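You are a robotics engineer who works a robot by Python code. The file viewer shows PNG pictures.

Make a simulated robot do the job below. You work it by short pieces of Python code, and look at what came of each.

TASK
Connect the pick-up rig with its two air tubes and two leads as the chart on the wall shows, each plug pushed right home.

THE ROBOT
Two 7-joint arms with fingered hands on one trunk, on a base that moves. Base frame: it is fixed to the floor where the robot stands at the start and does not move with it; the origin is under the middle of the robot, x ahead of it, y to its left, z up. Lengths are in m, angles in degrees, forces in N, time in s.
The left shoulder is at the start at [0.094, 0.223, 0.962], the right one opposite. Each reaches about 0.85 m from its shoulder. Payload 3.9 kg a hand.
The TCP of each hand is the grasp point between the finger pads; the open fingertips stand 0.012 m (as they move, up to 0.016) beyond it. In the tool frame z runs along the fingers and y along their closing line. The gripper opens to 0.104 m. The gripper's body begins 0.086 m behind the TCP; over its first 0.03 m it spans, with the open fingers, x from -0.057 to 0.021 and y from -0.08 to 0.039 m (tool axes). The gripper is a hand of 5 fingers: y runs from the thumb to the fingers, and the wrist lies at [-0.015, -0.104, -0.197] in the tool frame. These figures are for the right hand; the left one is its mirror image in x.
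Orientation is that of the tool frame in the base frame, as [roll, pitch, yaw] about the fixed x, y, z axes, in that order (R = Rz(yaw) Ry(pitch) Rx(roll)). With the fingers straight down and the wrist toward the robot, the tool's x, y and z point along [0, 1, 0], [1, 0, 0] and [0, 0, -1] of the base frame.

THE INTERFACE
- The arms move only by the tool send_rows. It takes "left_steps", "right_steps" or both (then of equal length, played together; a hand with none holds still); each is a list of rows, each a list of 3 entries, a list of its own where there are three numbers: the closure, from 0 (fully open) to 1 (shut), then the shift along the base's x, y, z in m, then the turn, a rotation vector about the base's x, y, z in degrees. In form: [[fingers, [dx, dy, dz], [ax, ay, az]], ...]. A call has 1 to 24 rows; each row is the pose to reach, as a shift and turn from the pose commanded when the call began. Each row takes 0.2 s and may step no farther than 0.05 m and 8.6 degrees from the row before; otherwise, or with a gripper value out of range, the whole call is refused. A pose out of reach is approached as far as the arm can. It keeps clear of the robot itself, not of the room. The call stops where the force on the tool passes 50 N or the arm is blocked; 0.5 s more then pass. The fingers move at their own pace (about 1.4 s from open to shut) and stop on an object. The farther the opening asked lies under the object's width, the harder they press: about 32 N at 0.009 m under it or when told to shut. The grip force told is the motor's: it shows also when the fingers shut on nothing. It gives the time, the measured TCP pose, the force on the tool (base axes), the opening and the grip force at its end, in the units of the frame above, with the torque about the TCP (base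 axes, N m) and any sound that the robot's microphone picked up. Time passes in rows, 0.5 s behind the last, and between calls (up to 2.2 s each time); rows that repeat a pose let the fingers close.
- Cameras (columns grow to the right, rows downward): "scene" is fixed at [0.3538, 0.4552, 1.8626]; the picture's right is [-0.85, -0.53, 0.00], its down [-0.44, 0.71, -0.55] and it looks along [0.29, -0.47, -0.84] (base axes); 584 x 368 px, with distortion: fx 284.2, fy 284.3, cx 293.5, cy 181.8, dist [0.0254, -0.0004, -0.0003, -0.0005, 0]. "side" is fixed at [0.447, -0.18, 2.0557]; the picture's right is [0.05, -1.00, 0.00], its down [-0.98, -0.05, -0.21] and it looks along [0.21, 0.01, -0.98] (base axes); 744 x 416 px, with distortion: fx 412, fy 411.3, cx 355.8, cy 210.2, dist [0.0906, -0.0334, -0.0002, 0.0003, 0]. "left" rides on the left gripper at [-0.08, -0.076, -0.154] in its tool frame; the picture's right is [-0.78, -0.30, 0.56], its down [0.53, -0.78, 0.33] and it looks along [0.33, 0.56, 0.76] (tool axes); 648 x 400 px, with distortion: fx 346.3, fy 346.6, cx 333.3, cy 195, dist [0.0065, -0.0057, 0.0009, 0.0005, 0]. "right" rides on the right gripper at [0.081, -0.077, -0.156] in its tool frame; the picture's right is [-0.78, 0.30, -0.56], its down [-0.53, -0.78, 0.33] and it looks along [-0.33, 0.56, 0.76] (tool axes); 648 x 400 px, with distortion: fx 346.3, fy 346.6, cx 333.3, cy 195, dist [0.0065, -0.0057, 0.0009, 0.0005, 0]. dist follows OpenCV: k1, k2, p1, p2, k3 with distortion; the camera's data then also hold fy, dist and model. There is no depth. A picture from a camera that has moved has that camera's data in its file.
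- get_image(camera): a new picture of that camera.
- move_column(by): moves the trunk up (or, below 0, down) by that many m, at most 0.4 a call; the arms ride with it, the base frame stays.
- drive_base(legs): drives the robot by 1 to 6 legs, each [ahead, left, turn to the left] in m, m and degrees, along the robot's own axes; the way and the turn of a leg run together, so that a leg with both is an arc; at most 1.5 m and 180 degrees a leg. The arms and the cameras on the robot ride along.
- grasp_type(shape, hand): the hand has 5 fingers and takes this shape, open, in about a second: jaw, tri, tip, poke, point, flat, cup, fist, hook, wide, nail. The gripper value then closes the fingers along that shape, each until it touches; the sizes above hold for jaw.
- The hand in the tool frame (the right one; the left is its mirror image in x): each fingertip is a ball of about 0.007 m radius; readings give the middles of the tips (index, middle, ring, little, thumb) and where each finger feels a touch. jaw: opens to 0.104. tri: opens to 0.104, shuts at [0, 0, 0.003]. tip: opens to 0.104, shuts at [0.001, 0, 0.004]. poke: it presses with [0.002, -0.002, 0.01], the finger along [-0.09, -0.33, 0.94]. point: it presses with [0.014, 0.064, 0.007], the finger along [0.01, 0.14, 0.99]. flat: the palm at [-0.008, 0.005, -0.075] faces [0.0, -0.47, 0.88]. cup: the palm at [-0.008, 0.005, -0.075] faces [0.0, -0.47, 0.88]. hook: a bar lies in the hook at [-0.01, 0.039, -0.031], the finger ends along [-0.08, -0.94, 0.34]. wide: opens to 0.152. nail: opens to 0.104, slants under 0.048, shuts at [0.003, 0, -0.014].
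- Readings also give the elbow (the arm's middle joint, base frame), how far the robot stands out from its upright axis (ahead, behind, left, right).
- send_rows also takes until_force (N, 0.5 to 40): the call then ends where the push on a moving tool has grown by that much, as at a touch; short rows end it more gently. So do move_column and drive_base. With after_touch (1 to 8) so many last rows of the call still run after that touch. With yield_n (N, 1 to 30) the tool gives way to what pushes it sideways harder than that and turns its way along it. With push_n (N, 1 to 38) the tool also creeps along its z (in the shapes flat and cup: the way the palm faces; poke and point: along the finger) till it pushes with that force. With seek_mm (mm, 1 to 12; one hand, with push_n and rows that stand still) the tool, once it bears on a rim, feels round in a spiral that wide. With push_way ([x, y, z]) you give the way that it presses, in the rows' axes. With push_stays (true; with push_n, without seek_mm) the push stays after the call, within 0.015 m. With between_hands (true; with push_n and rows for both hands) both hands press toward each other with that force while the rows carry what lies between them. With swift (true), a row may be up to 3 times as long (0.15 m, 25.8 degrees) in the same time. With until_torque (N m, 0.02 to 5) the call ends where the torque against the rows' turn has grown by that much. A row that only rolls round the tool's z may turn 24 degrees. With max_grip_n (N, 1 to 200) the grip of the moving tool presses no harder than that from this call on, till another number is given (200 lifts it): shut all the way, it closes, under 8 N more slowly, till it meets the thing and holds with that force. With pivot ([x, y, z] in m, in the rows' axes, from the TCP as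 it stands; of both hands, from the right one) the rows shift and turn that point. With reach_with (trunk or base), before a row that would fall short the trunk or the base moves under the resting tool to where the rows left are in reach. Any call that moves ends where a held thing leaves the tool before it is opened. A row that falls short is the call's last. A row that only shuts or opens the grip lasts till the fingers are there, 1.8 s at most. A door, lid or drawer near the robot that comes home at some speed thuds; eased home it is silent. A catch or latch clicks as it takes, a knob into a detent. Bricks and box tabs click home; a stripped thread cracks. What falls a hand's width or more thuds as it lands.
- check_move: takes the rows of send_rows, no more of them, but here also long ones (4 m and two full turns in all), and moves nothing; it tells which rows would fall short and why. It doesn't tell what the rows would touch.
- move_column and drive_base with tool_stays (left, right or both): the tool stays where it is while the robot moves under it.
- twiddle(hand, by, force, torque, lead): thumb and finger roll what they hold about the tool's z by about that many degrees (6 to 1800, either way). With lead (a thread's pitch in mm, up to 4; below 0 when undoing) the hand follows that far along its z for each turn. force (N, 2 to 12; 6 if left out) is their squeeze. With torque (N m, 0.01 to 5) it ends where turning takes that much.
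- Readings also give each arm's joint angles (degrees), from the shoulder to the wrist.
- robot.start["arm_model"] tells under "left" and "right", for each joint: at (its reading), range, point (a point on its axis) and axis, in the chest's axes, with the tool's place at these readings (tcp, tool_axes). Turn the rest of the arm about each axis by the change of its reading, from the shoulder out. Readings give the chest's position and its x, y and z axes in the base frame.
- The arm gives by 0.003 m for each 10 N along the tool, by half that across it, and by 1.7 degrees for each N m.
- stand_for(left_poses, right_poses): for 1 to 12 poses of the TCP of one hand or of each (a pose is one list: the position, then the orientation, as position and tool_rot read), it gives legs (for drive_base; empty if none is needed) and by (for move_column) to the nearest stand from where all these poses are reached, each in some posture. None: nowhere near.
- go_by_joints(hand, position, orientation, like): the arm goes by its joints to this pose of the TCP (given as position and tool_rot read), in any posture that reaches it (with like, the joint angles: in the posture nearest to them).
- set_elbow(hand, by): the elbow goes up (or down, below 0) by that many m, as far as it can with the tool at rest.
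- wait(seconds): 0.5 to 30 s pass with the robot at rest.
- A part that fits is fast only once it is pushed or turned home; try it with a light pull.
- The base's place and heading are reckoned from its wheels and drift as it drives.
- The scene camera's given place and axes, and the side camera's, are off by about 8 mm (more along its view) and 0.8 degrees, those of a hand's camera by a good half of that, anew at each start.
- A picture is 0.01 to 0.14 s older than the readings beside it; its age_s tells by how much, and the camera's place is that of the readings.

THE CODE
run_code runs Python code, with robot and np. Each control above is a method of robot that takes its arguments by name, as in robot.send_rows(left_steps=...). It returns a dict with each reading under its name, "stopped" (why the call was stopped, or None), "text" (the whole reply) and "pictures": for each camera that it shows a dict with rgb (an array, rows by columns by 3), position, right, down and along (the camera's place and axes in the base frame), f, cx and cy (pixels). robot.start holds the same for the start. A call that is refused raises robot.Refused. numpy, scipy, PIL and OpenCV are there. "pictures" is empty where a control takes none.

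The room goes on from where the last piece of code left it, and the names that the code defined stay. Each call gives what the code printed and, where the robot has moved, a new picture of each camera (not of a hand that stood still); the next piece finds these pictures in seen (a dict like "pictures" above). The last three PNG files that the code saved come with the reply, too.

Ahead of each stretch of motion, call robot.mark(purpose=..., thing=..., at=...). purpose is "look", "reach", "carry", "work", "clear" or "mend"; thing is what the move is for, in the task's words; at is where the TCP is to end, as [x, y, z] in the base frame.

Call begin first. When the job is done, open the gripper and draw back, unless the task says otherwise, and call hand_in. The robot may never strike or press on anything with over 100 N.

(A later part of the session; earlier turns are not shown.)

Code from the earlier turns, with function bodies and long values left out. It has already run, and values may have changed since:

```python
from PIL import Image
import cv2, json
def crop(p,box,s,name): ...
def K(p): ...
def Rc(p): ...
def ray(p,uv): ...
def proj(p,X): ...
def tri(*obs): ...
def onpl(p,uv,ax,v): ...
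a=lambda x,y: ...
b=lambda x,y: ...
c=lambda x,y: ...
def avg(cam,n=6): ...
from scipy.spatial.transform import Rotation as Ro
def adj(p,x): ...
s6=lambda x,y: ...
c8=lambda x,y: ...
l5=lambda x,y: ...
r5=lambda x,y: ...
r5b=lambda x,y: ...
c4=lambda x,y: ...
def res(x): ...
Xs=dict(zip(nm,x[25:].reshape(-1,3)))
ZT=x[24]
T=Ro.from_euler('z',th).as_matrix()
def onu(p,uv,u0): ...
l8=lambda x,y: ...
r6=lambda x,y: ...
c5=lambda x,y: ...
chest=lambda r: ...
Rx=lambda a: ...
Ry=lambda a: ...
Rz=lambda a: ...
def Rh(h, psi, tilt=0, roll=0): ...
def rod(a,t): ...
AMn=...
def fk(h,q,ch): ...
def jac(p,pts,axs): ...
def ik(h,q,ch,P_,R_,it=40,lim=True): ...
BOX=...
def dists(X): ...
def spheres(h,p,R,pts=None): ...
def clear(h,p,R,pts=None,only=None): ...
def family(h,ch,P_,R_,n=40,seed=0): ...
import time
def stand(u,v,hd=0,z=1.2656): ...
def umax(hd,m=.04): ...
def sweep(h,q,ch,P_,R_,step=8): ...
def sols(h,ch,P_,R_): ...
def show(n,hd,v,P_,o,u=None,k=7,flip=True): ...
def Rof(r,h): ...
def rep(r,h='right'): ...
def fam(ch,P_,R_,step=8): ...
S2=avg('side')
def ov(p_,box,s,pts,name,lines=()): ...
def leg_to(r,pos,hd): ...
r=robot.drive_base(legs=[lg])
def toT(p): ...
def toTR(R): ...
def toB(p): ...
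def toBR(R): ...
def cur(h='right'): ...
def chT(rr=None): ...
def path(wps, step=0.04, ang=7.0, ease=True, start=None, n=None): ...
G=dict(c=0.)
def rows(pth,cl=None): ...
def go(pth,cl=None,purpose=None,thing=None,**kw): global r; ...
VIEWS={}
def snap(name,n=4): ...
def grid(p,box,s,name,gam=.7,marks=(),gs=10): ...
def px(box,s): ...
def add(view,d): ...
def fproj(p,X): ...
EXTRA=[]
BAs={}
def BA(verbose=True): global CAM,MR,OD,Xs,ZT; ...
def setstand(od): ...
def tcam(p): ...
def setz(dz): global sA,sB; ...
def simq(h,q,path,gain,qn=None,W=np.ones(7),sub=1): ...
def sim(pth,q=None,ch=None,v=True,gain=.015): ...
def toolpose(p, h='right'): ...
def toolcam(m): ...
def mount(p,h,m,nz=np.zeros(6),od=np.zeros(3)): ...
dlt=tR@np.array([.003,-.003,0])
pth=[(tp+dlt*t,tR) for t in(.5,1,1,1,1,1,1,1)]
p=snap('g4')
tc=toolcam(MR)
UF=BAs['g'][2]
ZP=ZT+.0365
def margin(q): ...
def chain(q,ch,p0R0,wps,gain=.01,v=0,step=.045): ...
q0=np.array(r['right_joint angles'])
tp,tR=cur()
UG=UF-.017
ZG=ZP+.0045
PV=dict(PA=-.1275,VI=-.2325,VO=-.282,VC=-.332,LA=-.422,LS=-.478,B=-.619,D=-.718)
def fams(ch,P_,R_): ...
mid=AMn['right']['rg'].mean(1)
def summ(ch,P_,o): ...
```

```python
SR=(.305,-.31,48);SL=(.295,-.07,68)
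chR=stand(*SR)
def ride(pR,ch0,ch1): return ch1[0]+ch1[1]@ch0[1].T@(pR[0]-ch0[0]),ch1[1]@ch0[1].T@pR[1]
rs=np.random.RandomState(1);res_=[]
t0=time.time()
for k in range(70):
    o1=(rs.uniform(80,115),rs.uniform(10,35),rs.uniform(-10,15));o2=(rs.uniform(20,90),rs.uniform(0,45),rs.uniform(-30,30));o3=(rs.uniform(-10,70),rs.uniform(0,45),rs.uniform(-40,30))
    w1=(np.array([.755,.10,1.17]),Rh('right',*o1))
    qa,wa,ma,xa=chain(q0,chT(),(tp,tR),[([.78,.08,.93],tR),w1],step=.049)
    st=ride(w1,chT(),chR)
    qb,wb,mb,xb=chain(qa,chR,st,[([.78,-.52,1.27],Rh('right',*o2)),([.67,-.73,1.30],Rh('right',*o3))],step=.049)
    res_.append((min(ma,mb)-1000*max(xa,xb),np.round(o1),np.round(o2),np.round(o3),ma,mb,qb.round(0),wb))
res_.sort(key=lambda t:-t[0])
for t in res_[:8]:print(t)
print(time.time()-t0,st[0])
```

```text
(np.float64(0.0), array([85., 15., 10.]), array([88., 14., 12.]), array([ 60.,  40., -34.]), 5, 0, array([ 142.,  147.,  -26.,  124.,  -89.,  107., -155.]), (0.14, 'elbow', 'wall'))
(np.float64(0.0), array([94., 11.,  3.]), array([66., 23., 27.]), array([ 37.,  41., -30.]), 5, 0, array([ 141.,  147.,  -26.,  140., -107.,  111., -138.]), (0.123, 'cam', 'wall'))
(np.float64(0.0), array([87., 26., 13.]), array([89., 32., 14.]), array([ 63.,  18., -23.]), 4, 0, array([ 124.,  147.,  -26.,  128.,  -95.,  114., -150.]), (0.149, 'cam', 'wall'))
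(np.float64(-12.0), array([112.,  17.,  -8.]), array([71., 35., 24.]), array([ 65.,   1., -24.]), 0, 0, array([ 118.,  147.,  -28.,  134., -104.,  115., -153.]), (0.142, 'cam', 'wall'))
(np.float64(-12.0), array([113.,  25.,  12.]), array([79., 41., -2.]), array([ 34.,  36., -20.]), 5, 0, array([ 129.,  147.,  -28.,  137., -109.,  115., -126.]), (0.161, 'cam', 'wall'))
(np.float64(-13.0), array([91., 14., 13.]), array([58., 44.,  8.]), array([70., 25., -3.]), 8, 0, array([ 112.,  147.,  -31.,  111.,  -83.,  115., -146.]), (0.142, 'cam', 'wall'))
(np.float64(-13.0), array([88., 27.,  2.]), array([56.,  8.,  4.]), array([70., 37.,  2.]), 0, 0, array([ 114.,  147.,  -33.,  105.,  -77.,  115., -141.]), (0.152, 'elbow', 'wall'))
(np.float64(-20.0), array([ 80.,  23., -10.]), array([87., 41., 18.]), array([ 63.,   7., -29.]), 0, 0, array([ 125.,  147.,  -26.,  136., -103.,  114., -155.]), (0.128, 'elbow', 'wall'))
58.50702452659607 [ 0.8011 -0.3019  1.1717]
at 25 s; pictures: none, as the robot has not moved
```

```python
SR=(.315,-.38,35);chR=stand(*SR)
for n in('VO','VC','LA','LS','B','D'):print(n,summ(chR,[UG,PV[n],ZG],(0,3,10)))
rs=np.random.RandomState(2);res_=[]
for k in range(50):
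    o1=(rs.uniform(75,110),rs.uniform(10,30),rs.uniform(5,30));o3=(rs.uniform(10,60),rs.uniform(0,30),rs.uniform(0,35))
    w1=(np.array([.72,.10,1.25]),Rh('right',*o1))
    qa,wa,ma,xa=chain(q0,chT(),(tp,tR),[([.78,.08,.93],tR),w1],step=.049)
    st=ride(w1,chT(),chR)
    qb,wb,mb,xb=chain(qa,chR,st,[([.68,-.73,1.29],Rh('right',*o3))],step=.049)
    res_.append((min(ma,mb)-1000*max(xa,xb),np.round(o1),np.round(o3),ma,mb,qa.round(0),qb.round(0),wb))
res_.sort(key=lambda t:-t[0])
for t in res_[:10]:print(t)
print(st[0])
```

```text
VO  | mid [  76.   25. -109.   79.  -99.   91.    5.] 0.036 s140 q3=-76 -0.001 ok (-146, -82)
VC  | mid [  73.   34. -104.   88. -105.   94.    5.] 0.036 s140 q3=-77 0.022 ok (-143, -77)
LA  | mid [  58.   50.  -87.  101. -117.  100.    1.] 0.034 s140 q3=-80 0.032 ok (-142, -60)
LS  | mid [  53.   59.  -83.  107. -121.   99.   -2.] 0.031 s140 q3=-83 0.031 ok (-147, -48)
B  | mid [  20.   79.  -55.  113. -126.   88.  -15.] 0.068 s140 q3=-85 0.068 ok (-144, 4)
D  | mid [  -4.   95.  -45.  111. -122.   67.  -18.] 0.135 s140 q3=-86 0.135 ok (-147, -17)
(np.float64(0.0), array([103.,  22.,   9.]), array([45., 29., 18.]), 4, 0, array([119.,  82., -77., 134., -91., 108., -69.]), array([103., 132., -39., 126., -75., 115., -93.]), (0.192, 'cam', 'wall'))
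(np.float64(0.0), array([106.,  17.,  19.]), array([31., 13., 27.]), 6, 0, array([119.,  80., -78., 125., -83., 109., -76.]), array([ 79., 134., -35., 119., -68., 115., -86.]), (0.155, 'cam', 'wall'))
(np.float64(0.0), array([94., 29., 19.]), array([14., 11., 30.]), 5, 0, array([118.,  85., -76., 134., -87., 105., -56.]), array([ 75., 136., -34., 119., -65., 115., -70.]), (0.166, 'cam', 'wall'))
(np.float64(0.0), array([98., 23.,  9.]), array([54., 23.,  5.]), 3, 0, array([119.,  81., -77., 135., -92., 110., -62.]), array([ 106.,  130.,  -38.,  130.,  -80.,  115., -106.]), (0.194, 'cam', 'wall'))
(np.float64(0.0), array([105.,  25.,  25.]), array([37.,  7., 32.]), 8, 0, array([117.,  86., -77., 125., -80., 102., -74.]), array([ 72., 133., -36., 113., -64., 115., -96.]), (0.143, 'cam', 'wall'))
(np.float64(0.0), array([96., 27., 21.]), array([19., 18., 17.]), 6, 0, array([118.,  85., -77., 131., -85., 105., -61.]), array([ 79., 136., -31., 128., -74., 115., -69.]), (0.161, 'cam', 'wall'))
(np.float64(0.0), array([101.,  23.,  25.]), array([12.,  7., 25.]), 8, 0, array([118.,  84., -77., 125., -80., 105., -69.]), array([ 68., 137., -32., 120., -66., 115., -69.]), (0.14, 'cam', 'wall'))
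(np.float64(0.0), array([91., 24., 24.]), array([49., 15., 33.]), 7, 0, array([118.,  83., -77., 128., -82., 108., -56.]), array([  81.,  131.,  -39.,  112.,  -63.,  115., -103.]), (0.143, 'cam', 'wall'))
(np.float64(0.0), array([87., 20., 24.]), array([53., 12., 30.]), 3, 0, array([119.,  79., -78., 126., -82., 112., -53.]), array([  80.,  131.,  -37.,  113.,  -65.,  115., -108.]), (0.138, 'cam', 'wall'))
(np.float64(0.0), array([107.,  24.,  18.]), array([35.,  7.,  0.]), 6, 0, array([118.,  85., -77., 129., -85., 103., -75.]), array([ 74., 135., -26., 135., -82., 115., -88.]), (0.172, 'cam', 'wall'))
[ 0.7708 -0.4647  1.2516]
at 25 s; pictures: none, as the robot has not moved
```

```python
w1=(np.array([.735,.11,1.275]),Rh('right',100,24,20))
qa,wa,ma,xa=chain(q0,chT(),(tp,tR),[([.78,.08,.93],tR),w1],v=3);print(ma,xa)
for SR in[(.32,-.40,10),(.31,-.40,18),(.31,-.40,25)]:
    chR=stand(*SR);st=ride(w1,chT(),chR);print('==',SR,st[0],100-68+SR[2])
    print('LS',summ(chR,[UG,PV['LS'],ZG],(0,3,15)))
    for g in(0,.02):
        print(g,chain(qa,chR,st,[([.73,-.70,1.285],Rh('right',35,20,20)),([.74,-.60,1.10],Rh('right',35,10,15)),([.76,-.52,.93],Rh('right',10,3,15)),([.775,-.478,ZG],Rh('right',0,3,15))],gain=g,v=3 if g else 0))
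```

```text
0 [0.78 0.08 0.84] [  75.   66. -122.  119. -149.   83.  -32.] [ 0.83 -0.13  1.21] (0.017, 'fore', 'sheet')
   3 [0.78 0.08 0.96] [  89.   78. -113.  132. -136.   93.  -47.] [ 0.83 -0.19  1.26] (0.057, 'elbow', 'wall')
   6 [0.77 0.09 1.09] [ 104.   88.  -97.  136. -114.   96.  -63.] [ 0.82 -0.24  1.27] (0.068, 'elbow', 'wall')
   9 [0.75 0.1  1.21] [115.  85. -82. 129. -92. 104. -69.] [ 0.82 -0.23  1.29] (0.066, 'elbow', 'wall')
   11 [0.74 0.11 1.27] [119.  81. -76. 123. -84. 108. -70.] [ 0.82 -0.21  1.3 ] (0.063, 'elbow', 'wall')
7 0.0
== (0.32, -0.4, 10) [ 0.7137 -0.6768  1.2767] 42
LS  | mid [  75.   26. -106.   86. -111.   88.  -12.] 0.023 s140 q3=-80 0.015 ok (-143, -74)
0 (array([  71.7374,   27.2406, -102.8346,   90.2369, -114.0862,   90.7307,   -9.4912]), (0.007, 'fore', 'sheet'), 1, np.float64(0.0))
   0 [ 0.72 -0.69  1.28] [118.  79. -75. 119. -86. 111. -70.] [ 0.49 -0.92  1.31] (0.188, 'cam', 'wall')
   3 [ 0.74 -0.67  1.23] [111.  75. -76. 122. -91. 111. -64.] [ 0.52 -0.91  1.31] (0.164, 'cam', 'wall')
   6 [ 0.74 -0.61  1.11] [  96.   66.  -84.  130. -104.  104.  -50.] [ 0.57 -0.88  1.28] (0.153, 'cam', 'wall')
   9 [ 0.75 -0.56  1.02] [  85.   52.  -91.  122. -112.  103.  -31.] [ 0.62 -0.82  1.25] (0.122, 'cam', 'wall')
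   12 [ 0.76 -0.51  0.92] [  75.   38.  -95.  106. -115.  100.  -18.] [ 0.66 -0.76  1.19] (0.03, 'wrist', 'sheet')
   15 [ 0.78 -0.48  0.84] [  68.   28.  -97.   90. -118.   94.  -11.] [ 0.67 -0.7   1.15] (0.006, 'fore', 'sheet')
0.02 (array([  67.8248,   27.8535,  -97.2408,   90.2359, -117.6653,   94.1473,  -11.1492]), (0.006, 'fore', 'sheet'), 1, np.float64(0.0))
== (0.31, -0.4, 18) [ 0.7384 -0.6193  1.2767] 50
LS  | mid [  71.   36. -101.   92. -114.   90.   -9.] 0.025 s140 q3=-80 0.019 ok (-146, -61)
0 (array([  93.0223,   26.4671, -135.4689,   95.4577,  -95.404 ,   67.8086,   -0.0294]), (0.007, 'wrist', 'sheet'), 0, np.float64(0.006))
   0 [ 0.74 -0.65  1.28] [119.  83. -74. 121. -85. 112. -71.] [ 0.53 -0.9   1.3 ] (0.181, 'cam', 'wall')
   3 [ 0.73 -0.69  1.27] [ 167.   85. -124.  121.  -86.  115.  -68.] [ 0.51 -0.91  1.31] (0.171, 'cam', 'wall')
   6 [ 0.74 -0.63  1.16] [ 147.   79. -129.  132.  -94.  100.  -54.] [ 0.54 -0.9   1.32] (0.158, 'cam', 'wall')
   9 [ 0.74 -0.58  1.05] [ 125.   62. -131.  131. -102.   87.  -31.] [ 0.61 -0.83  1.35] (0.134, 'cam', 'wall')
   12 [ 0.76 -0.53  0.95] [ 106.   46. -129.  117. -102.   81.  -12.] [ 0.68 -0.75  1.32] (0.058, 'wrist', 'sheet')
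   15 [ 0.77 -0.48  0.86] [  89.   33. -126.   99. -101.   76.   -2.] [ 0.71 -0.68  1.25] (0.007, 'wrist', 'sheet')
   16 [ 0.78 -0.48  0.84] [  87.   31. -126.   95. -101.   75.   -1.] [ 0.71 -0.67  1.24] (0.011, 'wrist', 'sheet')
0.02 (array([  86.9816,   31.0037, -125.6686,   95.4548, -101.3361,   75.2418,   -1.1813]), (0.007, 'wrist', 'sheet'), 0, np.float64(0.006))
== (0.31, -0.4, 25) [ 0.762  -0.5655  1.2767] 57
LS  | mid [  65.   46.  -95.   98. -117.   92.   -6.] 0.028 s140 q3=-81 0.024 ok (-142, -48)
0 (array([  41.3696,   43.2969,  -63.4998,  101.5664, -132.519 ,  107.8125,  -13.7444]), (0.004, 'fore', 'sheet'), 0, np.float64(0.0))
   0 [ 0.76 -0.59  1.28] [119.  84. -73. 123. -84. 111. -71.] [ 0.59 -0.87  1.3 ] (0.164, 'cam', 'wall')
   3 [ 0.73 -0.7   1.28] [ 61. 109. -20. 122. -78. 106. -74.] [ 0.47 -0.91  1.33] (0.177, 'cam', 'wall')
   6 [ 0.73 -0.68  1.24] [ 54. 108. -19. 128. -82. 104. -66.] [ 0.49 -0.91  1.34] (0.168, 'cam', 'wall')
   9 [ 0.74 -0.61  1.13] [  37.   88.  -18.  138. -100.  109.  -51.] [ 0.57 -0.88  1.27] (0.155, 'cam', 'wall')
   12 [ 0.75 -0.57  1.04] [  48.   71.  -47.  135. -115.  115.  -35.] [ 0.63 -0.83  1.2 ] (0.129, 'cam', 'wall')
   15 [ 0.76 -0.53  0.94] [  46.   58.  -59.  122. -124.  114.  -22.] [ 0.66 -0.78  1.14] (0.05, 'wrist', 'sheet')
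   18 [ 0.77 -0.48  0.85] [  43.   46.  -65.  105. -130.  108.  -14.] [ 0.66 -0.73  1.1 ] (0.005, 'fore', 'sheet')
   19 [ 0.78 -0.48  0.84] [  43.   44.  -66.  102. -131.  107.  -13.] [ 0.67 -0.72  1.09] (0.005, 'fore', 'sheet')
0.02 (array([  43.2646,   43.9447,  -66.1638,  101.5663, -130.9666,  106.5942,  -12.6047]), (0.005, 'fore', 'sheet'), 0, np.float64(0.0))
at 25 s; pictures: none, as the robot has not moved
```

```python
w1=(np.array([.765,.11,1.275]),Rh('right',100,24,20))
pth=path([([.78,.08,.93],tR),w1],step=.038)
sim(pth,v=4)
dl=Rz(71.6)@np.array([-.18,.02,-.10]);n=len(pth)
go(pth,None,'carry','green lead',left_steps=[[0,[float(k) for k in dl*t],[0,0,0]] for t in np.linspace(0,1,n+1)[1:]]);print(r['right_fingertips'],r['left_position'],r['left_elbow']);p=snap('g5')
grid(p,(260,190,400,330),8,'a.png',marks=[fproj(tc,t)[0] for t in np.array(r['right_fingertips'])[[0,1,4]]])
crop(avg('scene'),(150,80,340,260),5,'b.png')
```

```text
0 [0.78  0.075 0.832] [  74.   66. -122.  118. -149.   83.  -32.] [ 0.83 -0.13  1.21] (0.017, 'fore', 'sheet') (0.017, 'fore', 'sheet') 
4 [0.78  0.083 0.975] [  89.   80. -110.  133. -135.   93.  -49.] [ 0.83 -0.2   1.26] (0.058, 'elbow', 'wall') (0.058, 'elbow', 'wall') 
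8 [0.775 0.094 1.117] [ 103.   89.  -90.  134. -109.   97.  -67.] [ 0.82 -0.25  1.27] (0.07, 'elbow', 'wall') (0.07, 'elbow', 'wall') 
12 [0.766 0.108 1.259] [113.  84. -73. 121. -89. 107. -76.] [ 0.82 -0.23  1.29] (0.064, 'elbow', 'wall') (0.064, 'elbow', 'wall') 
13 [0.765 0.11  1.275] [113.  82. -71. 118. -87. 108. -76.] [ 0.82 -0.22  1.29] (0.063, 'elbow', 'wall') (0.063, 'elbow', 'wall') 
t 28.1 stopped stopped in row 12 (right hand): the held thing left the tool; the commanded pose is now the measured one | pos [0.7644, 0.1499, 1.1533] T [0.7725 0.1002 1.1533] rot [-166.1, -15.2, 93.6] F [-0.4, 0.3, 0.5] w 0.0002 20.5 q [106.3, 89.1, -85.0, 132.4, -102.6, 99.8, -69.8] el [0.8281, -0.1901, 1.2752] chest [0.2876, -0.0788, 1.2662]
    left joints allow a turn about the tool's z of : [50.0, -120.0]
    right joints allow a turn about the tool's z of : [270.0, -70.0]
    heard : thud
    stopped in row 12 (right hand) : the held thing left the tool; the commanded pose is now the measured one
   now [0.7724 0.0955 1.1533] aim [0.765 0.11  1.275] elbow [ 0.82 -0.25  1.27] (0.07, 'elbow', 'wall')
[[0.0093, 0.0032, 0.0041], [-0.0103, 0.0044, 0.0038], [-0.0253, -0.0072, -0.0564], [-0.0357, -0.0086, -0.0617], [-0.0006, 0.0021, 0.0009]] [0.0454, 0.1829, 0.7479] [-0.204, 0.1427, 1.1625]
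at 28 s; pictures: scene, right, left, side, a.png, b.png
```

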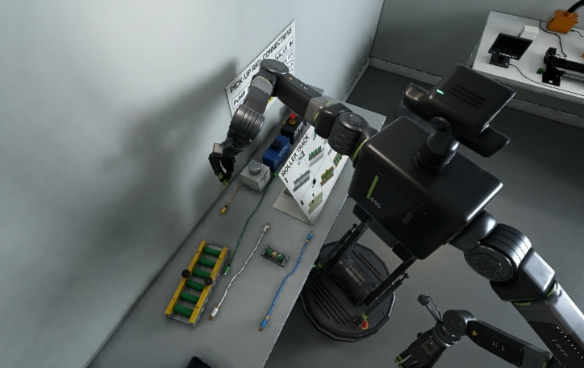

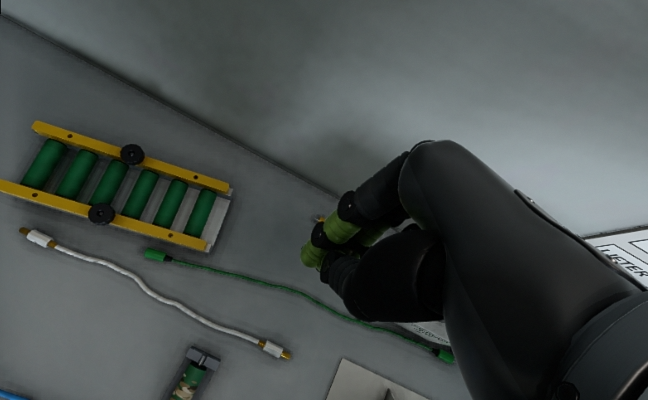

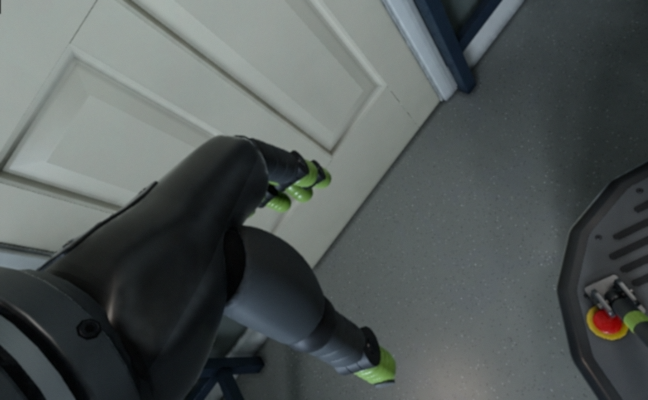

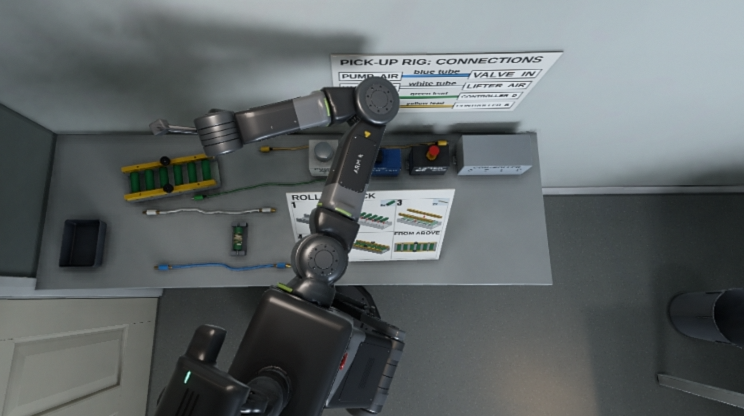

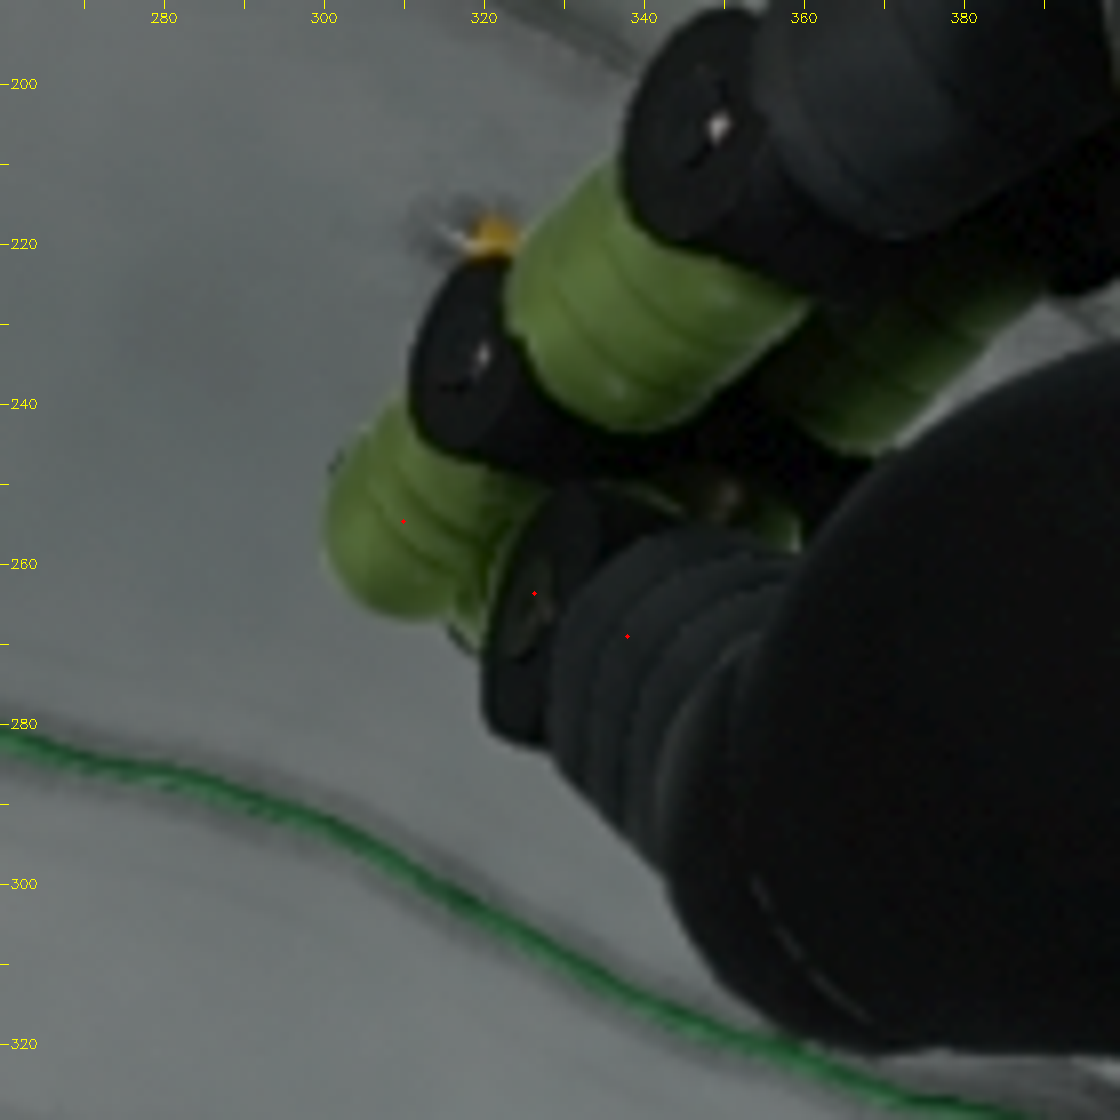

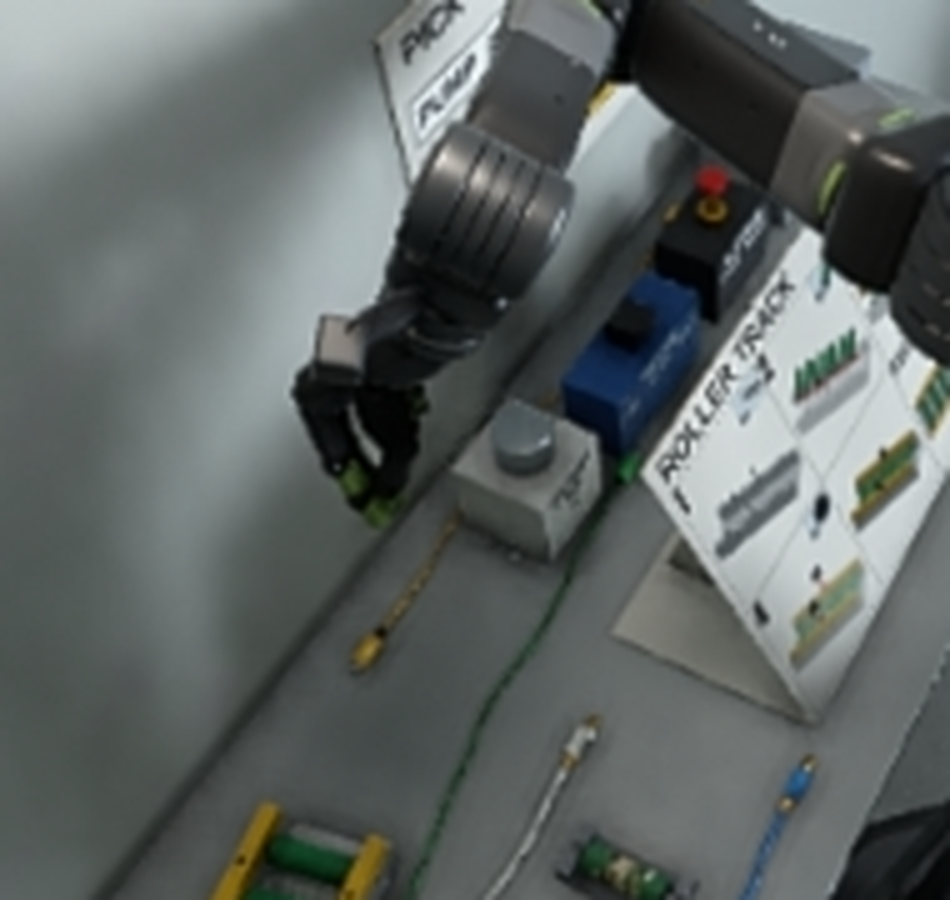

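```python
S4=avg('side');C4=avg('scene');p=VIEWS['g5'];pc=tcam(p)
def wcam(p,k):
    q=adj(p,BAs[k]);q['position']=T.T@q['position']
    for a_ in('right','down','along'):q[a_]=T.T@q[a_]
    return q
def ortho(pc,u0,u1,v0,v1,z,s=2000,gam=.7):
    us=np.arange(u1,u0,-1/s);vs=np.arange(v1,v0,-1/s);U_,V_=np.meshgrid(us,vs,indexing='ij')
    uv=fproj(pc,np.c_[U_.ravel(),V_.ravel(),np.full(U_.size,z)]).reshape(*U_.shape,2).astype(np.float32)
    im=cv2.remap((255*(pc['rgb']/255.)**gam).astype(np.uint8),uv[...,0],uv[...,1],cv2.INTER_CUBIC);st=.05 if s<3000 else .01
    for u in np.arange(np.ceil(u0/st)*st,u1,st):Y=int((u1-u)*s);cv2.line(im,(0,Y),(10,Y),(255,255,0),1);cv2.putText(im,'%.2f'%u,(12,Y+4),0,.4,(255,255,0),1)
    for v in np.arange(np.ceil(v0/st)*st,v1,st):X=int((v1-v)*s);cv2.line(im,(X,0),(X,10),(255,255,0),1);cv2.putText(im,'%.2f'%v,(X-16,22),0,.4,(255,255,0),1)
    return im
Image.fromarray(np.vstack([ortho(pc,.62,.92,-.26,.46,ZT+.006),ortho(wcam(S2,'S'),.62,.92,-.46,.26,ZT+.006)])).save('a.png')
Image.fromarray(np.vstack([ortho(wcam(S4,'S'),.62,.92,-.26,.46,ZT+.006),ortho(wcam(C4,'C'),.62,.92,-.26,.46,ZT+.006)])).save('b.png')
grid(p,(110,190,250,290),9,'c.png')
```

```text
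at 28 s; pictures: a.png, b.png, c.png
```

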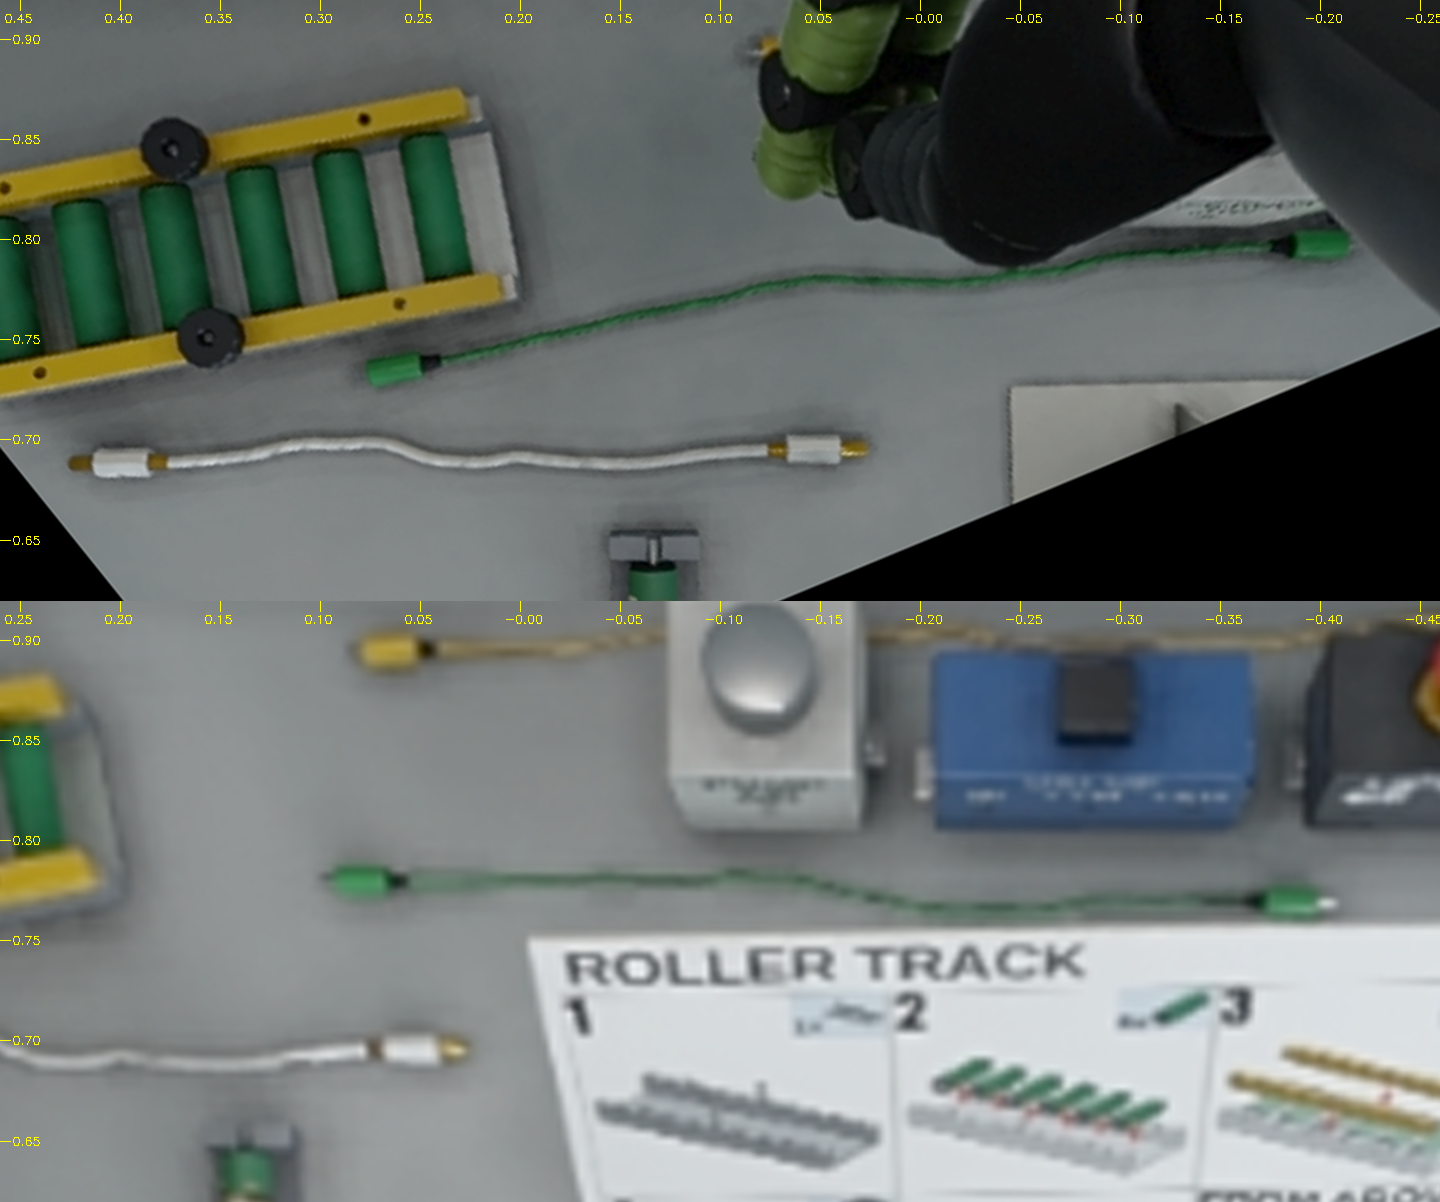

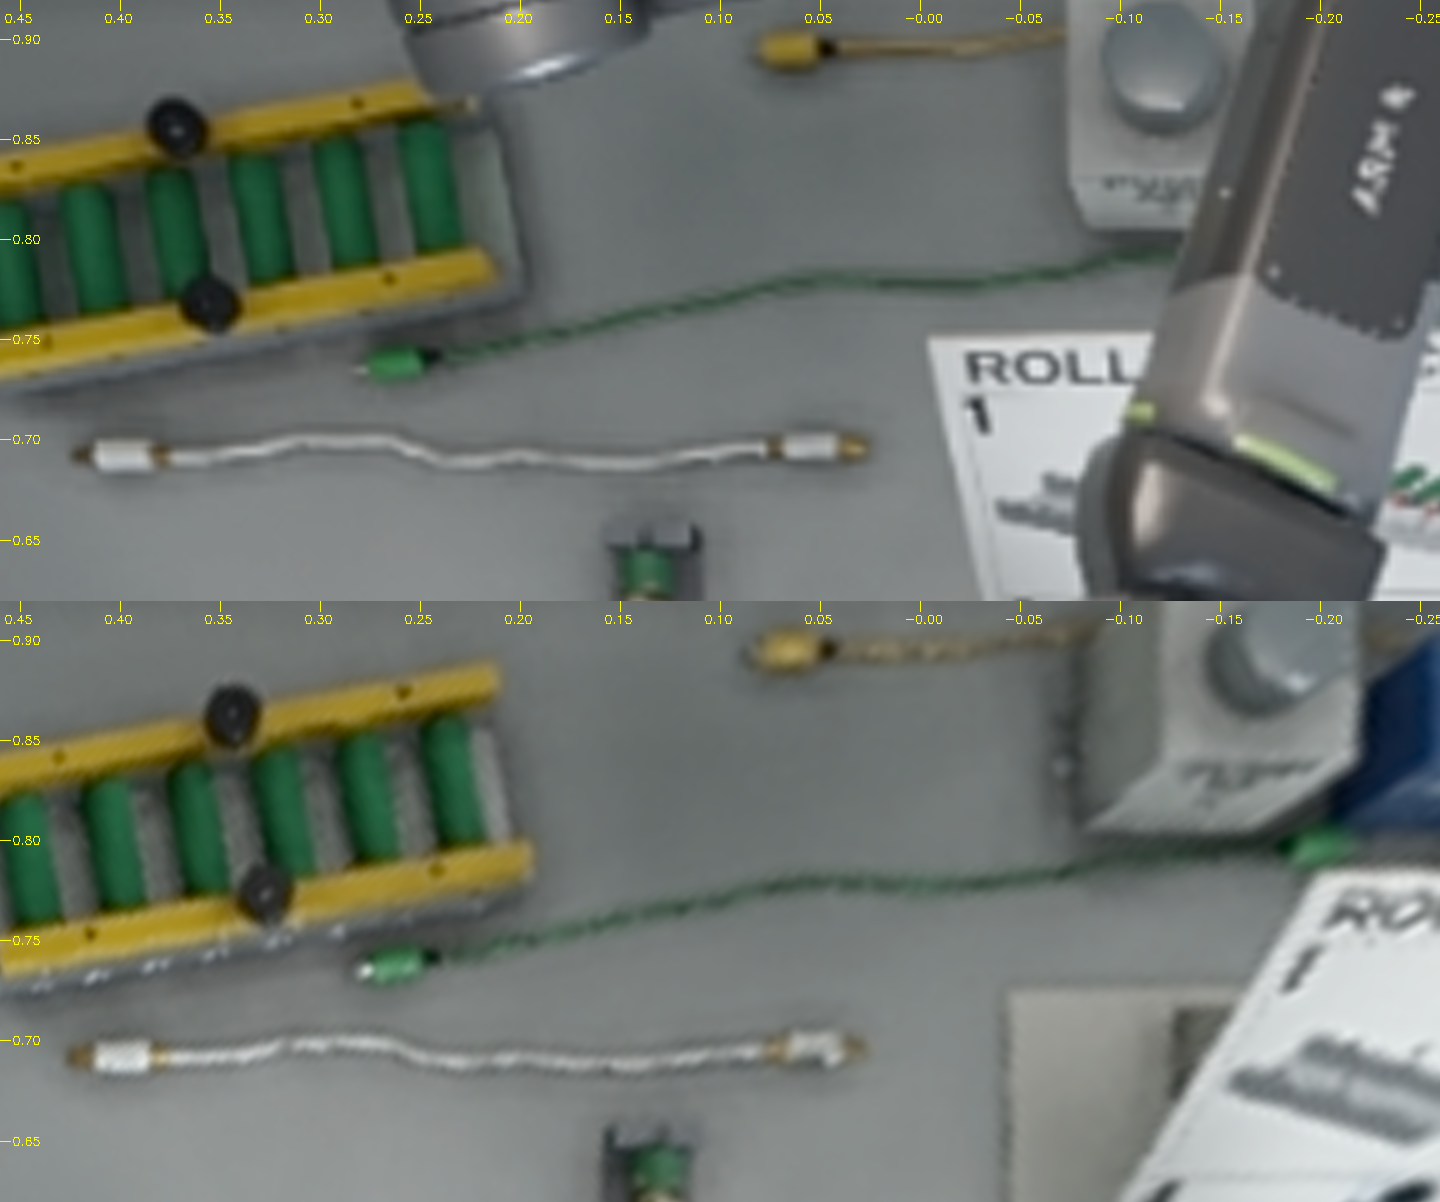

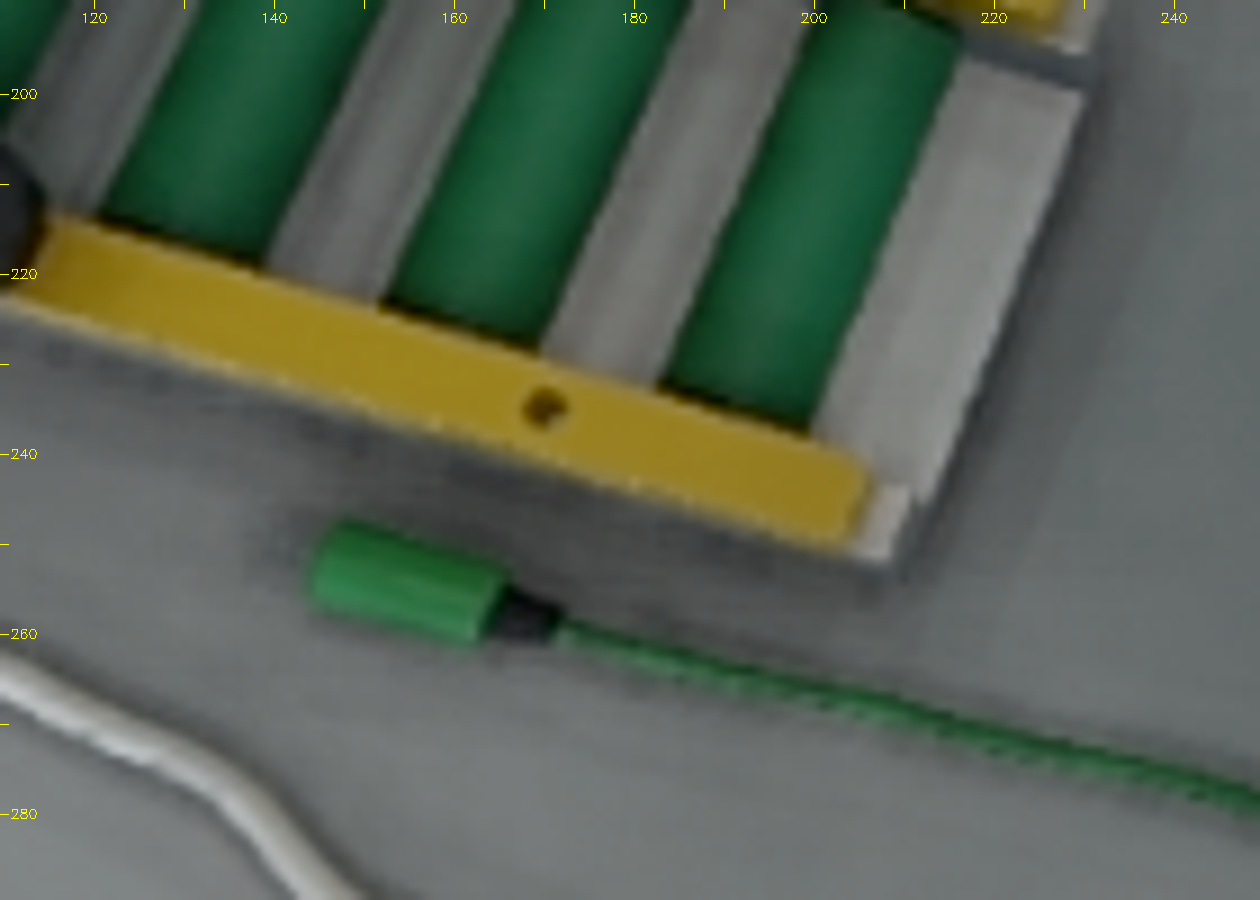

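```python
G['c']=1.
Rc_=Rh('right',92,3,0)
pth=path([([.757,.160,.92],Rc_),([.7555,.166,.822],Rc_)],step=.04)
print(sim(pth,v=3))
go(pth,[.8]*len(pth),'mend','green lead');p=snap('m1');pc=tcam(p)
tp,tR=cur()
grid(p,(130,100,400,340),5,'a.png',marks=[fproj(pc,np.r_[tp[:2],ZT+.002])[0]])
print(r['right_fingertips'])
```

```text
0 [0.77  0.104 1.134] [ 103.   87.  -87.  133. -107.   98.  -67.] [ 0.82 -0.24  1.28] (0.066, 'elbow', 'wall') (0.066, 'elbow', 'wall') 
3 [0.762 0.141 1.025] [  88.   74.  -96.  130. -126.   95.  -55.] [ 0.83 -0.17  1.26] (0.054, 'elbow', 'wall') (0.054, 'elbow', 'wall') 
6 [0.757 0.16  0.915] [  75.   61. -104.  119. -140.   93.  -46.] [ 0.82 -0.1   1.22] (0.062, 'elbow', 'wall') (0.062, 'elbow', 'wall') 
9 [0.756 0.166 0.822] [  65.   54. -107.  107. -147.   85.  -41.] [ 0.81 -0.07  1.17] (0.016, 'hand', 'track') (0.053, 'fore', 'sheet') 
(array([  65.4038,   53.5837, -106.9242,  106.6996, -147.415 ,   84.8657,  -41.1232]), (0.016, 'hand', 'track'))
t 30.7 stopped None | pos [0.7441, 0.2206, 0.8203] T [0.7568 0.1721 0.8203] rot [-179.9, -2.9, 96.1] F [-1.0, 0.1, -0.9] w 0.0195 0.1 q [70.8, 53.3, -113.3, 107.7, -145.4, 83.1, -38.9] el [0.812, -0.0042, 1.183] chest [0.2874, -0.0767, 1.2616]
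    right joints allow a turn about the tool's z of : [250.0, -30.0]
   now [0.7566 0.1674 0.8203] aim [0.7555 0.166  0.822 ] elbow [ 0.81 -0.06  1.19] (0.06, 'fore', 'sheet')
[[0.0083, 0.0167, 0.0045], [-0.0084, 0.0178, 0.0041], [-0.0253, -0.0072, -0.0564], [-0.0353, -0.0081, -0.0623], [0.0, -0.0184, 0.0031]]
at 31 s; pictures: scene, right, side, a.png
```

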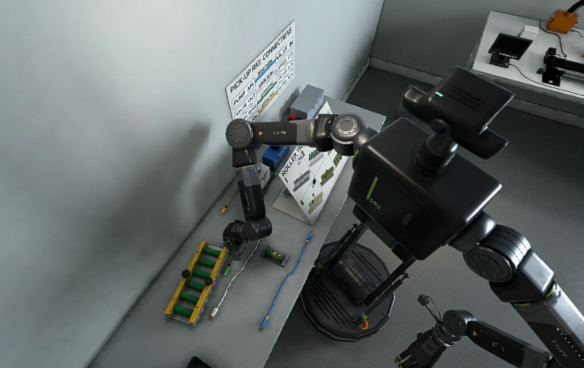

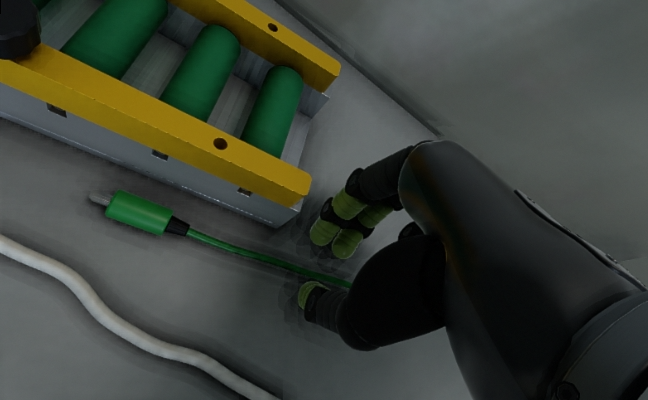

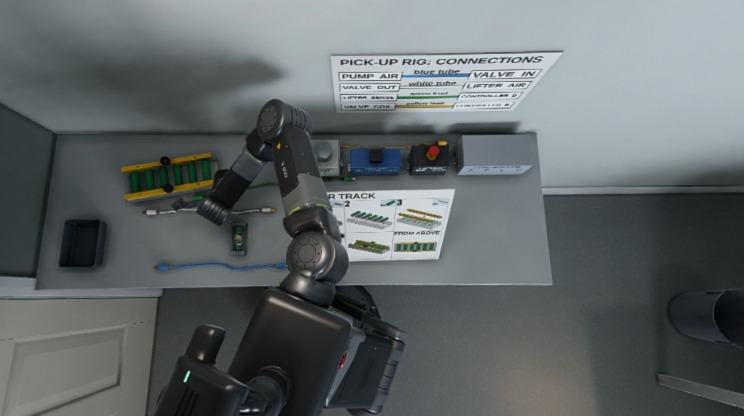

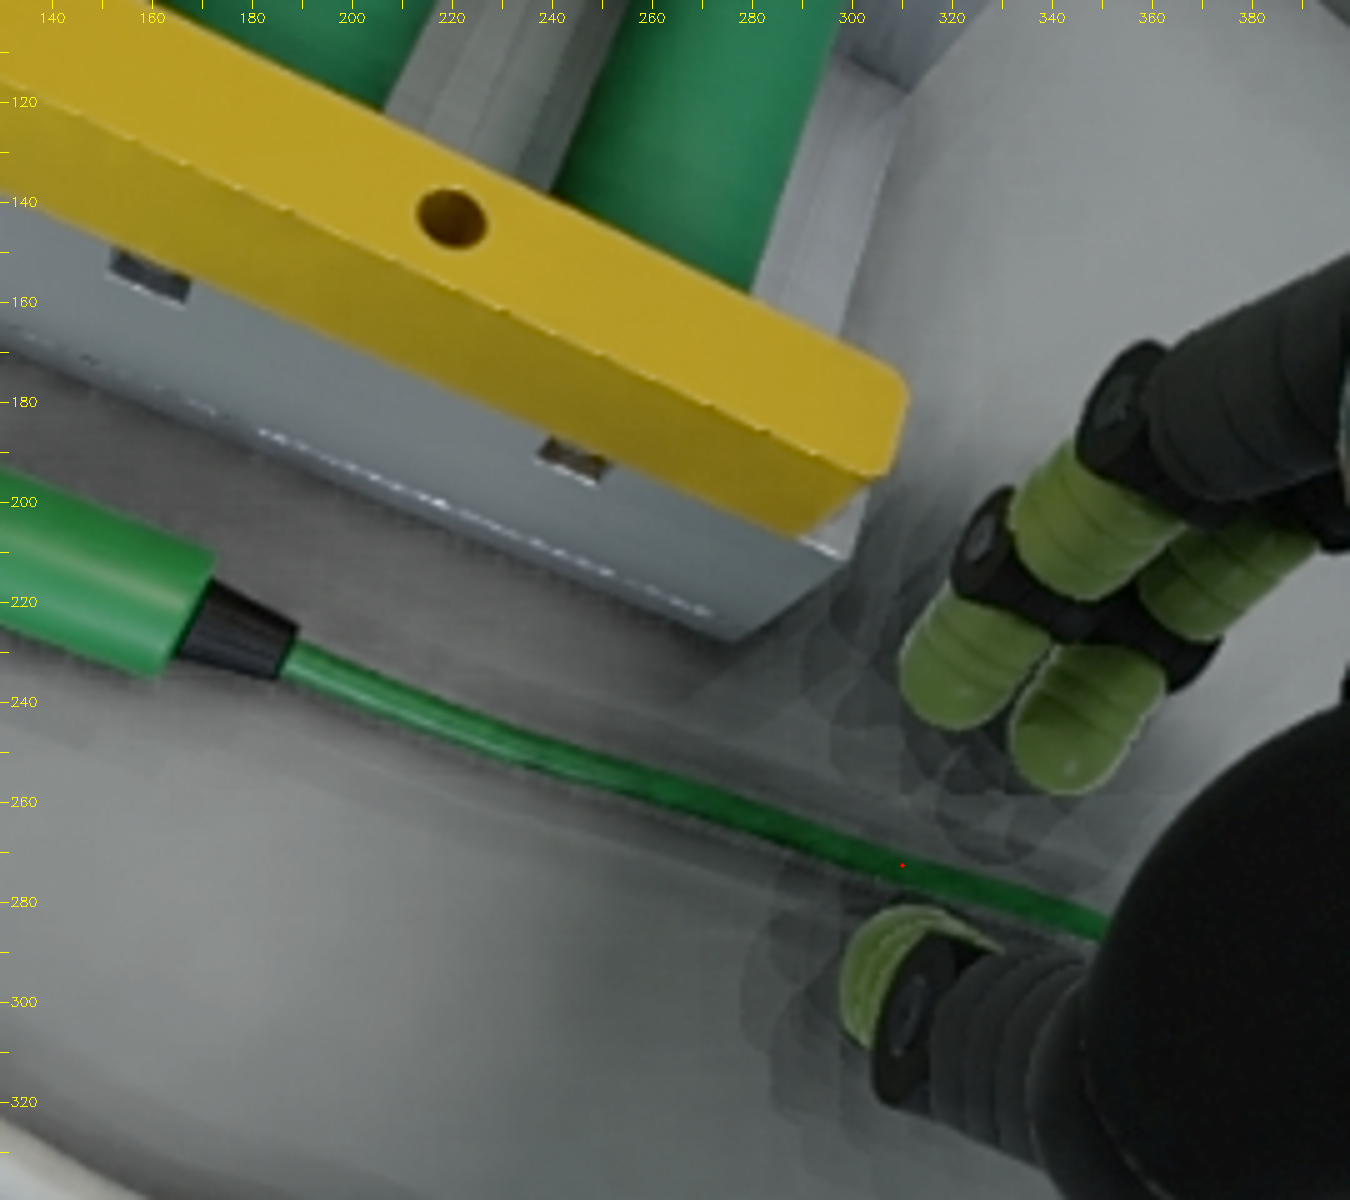

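```python
tp,tR=cur()
p1=np.r_[tp[:2],.8135]
go([(tp*.4+p1*.6,tR),(p1,tR),(p1,tR),(p1,tR),(p1,tR),(p1,tR)],[.8,.8,.8,1,1,1],'mend','green lead',push_n=2,max_grip_n=6);print(r['right_fingertips'])
grid(snap('m2'),(130,150,400,340),5,'a.png')
```

```text
t 33.2 stopped None | pos [0.7418, 0.2214, 0.8132] T [0.7546 0.173  0.8132] rot [-180.0, -3.0, 96.1] F [-0.3, 0.5, 1.3] w 0.0001 6.1 q [69.9, 52.7, -113.5, 106.5, -146.0, 82.4, -38.5] el [0.8115, -0.0017, 1.1809] chest [0.2873, -0.0767, 1.2615]
    left_mean force : [-0.03, -0.16, -0.02]
    right_mean force : [0.32, 0.04, 1.5]
    right joints allow a turn about the tool's z of : [250.0, -30.0]
   now [0.7544 0.1683 0.8132] aim [0.7566 0.1674 0.8135] elbow [ 0.81 -0.06  1.18] (0.059, 'fore', 'sheet')
[[0.0071, 0.0022, 0.0039], [-0.009, 0.0026, 0.0051], [-0.0247, -0.0073, -0.0602], [-0.0365, -0.0078, -0.0648], [0.0005, -0.0009, 0.003]]
at 33 s; pictures: scene, right, side, a.png
```

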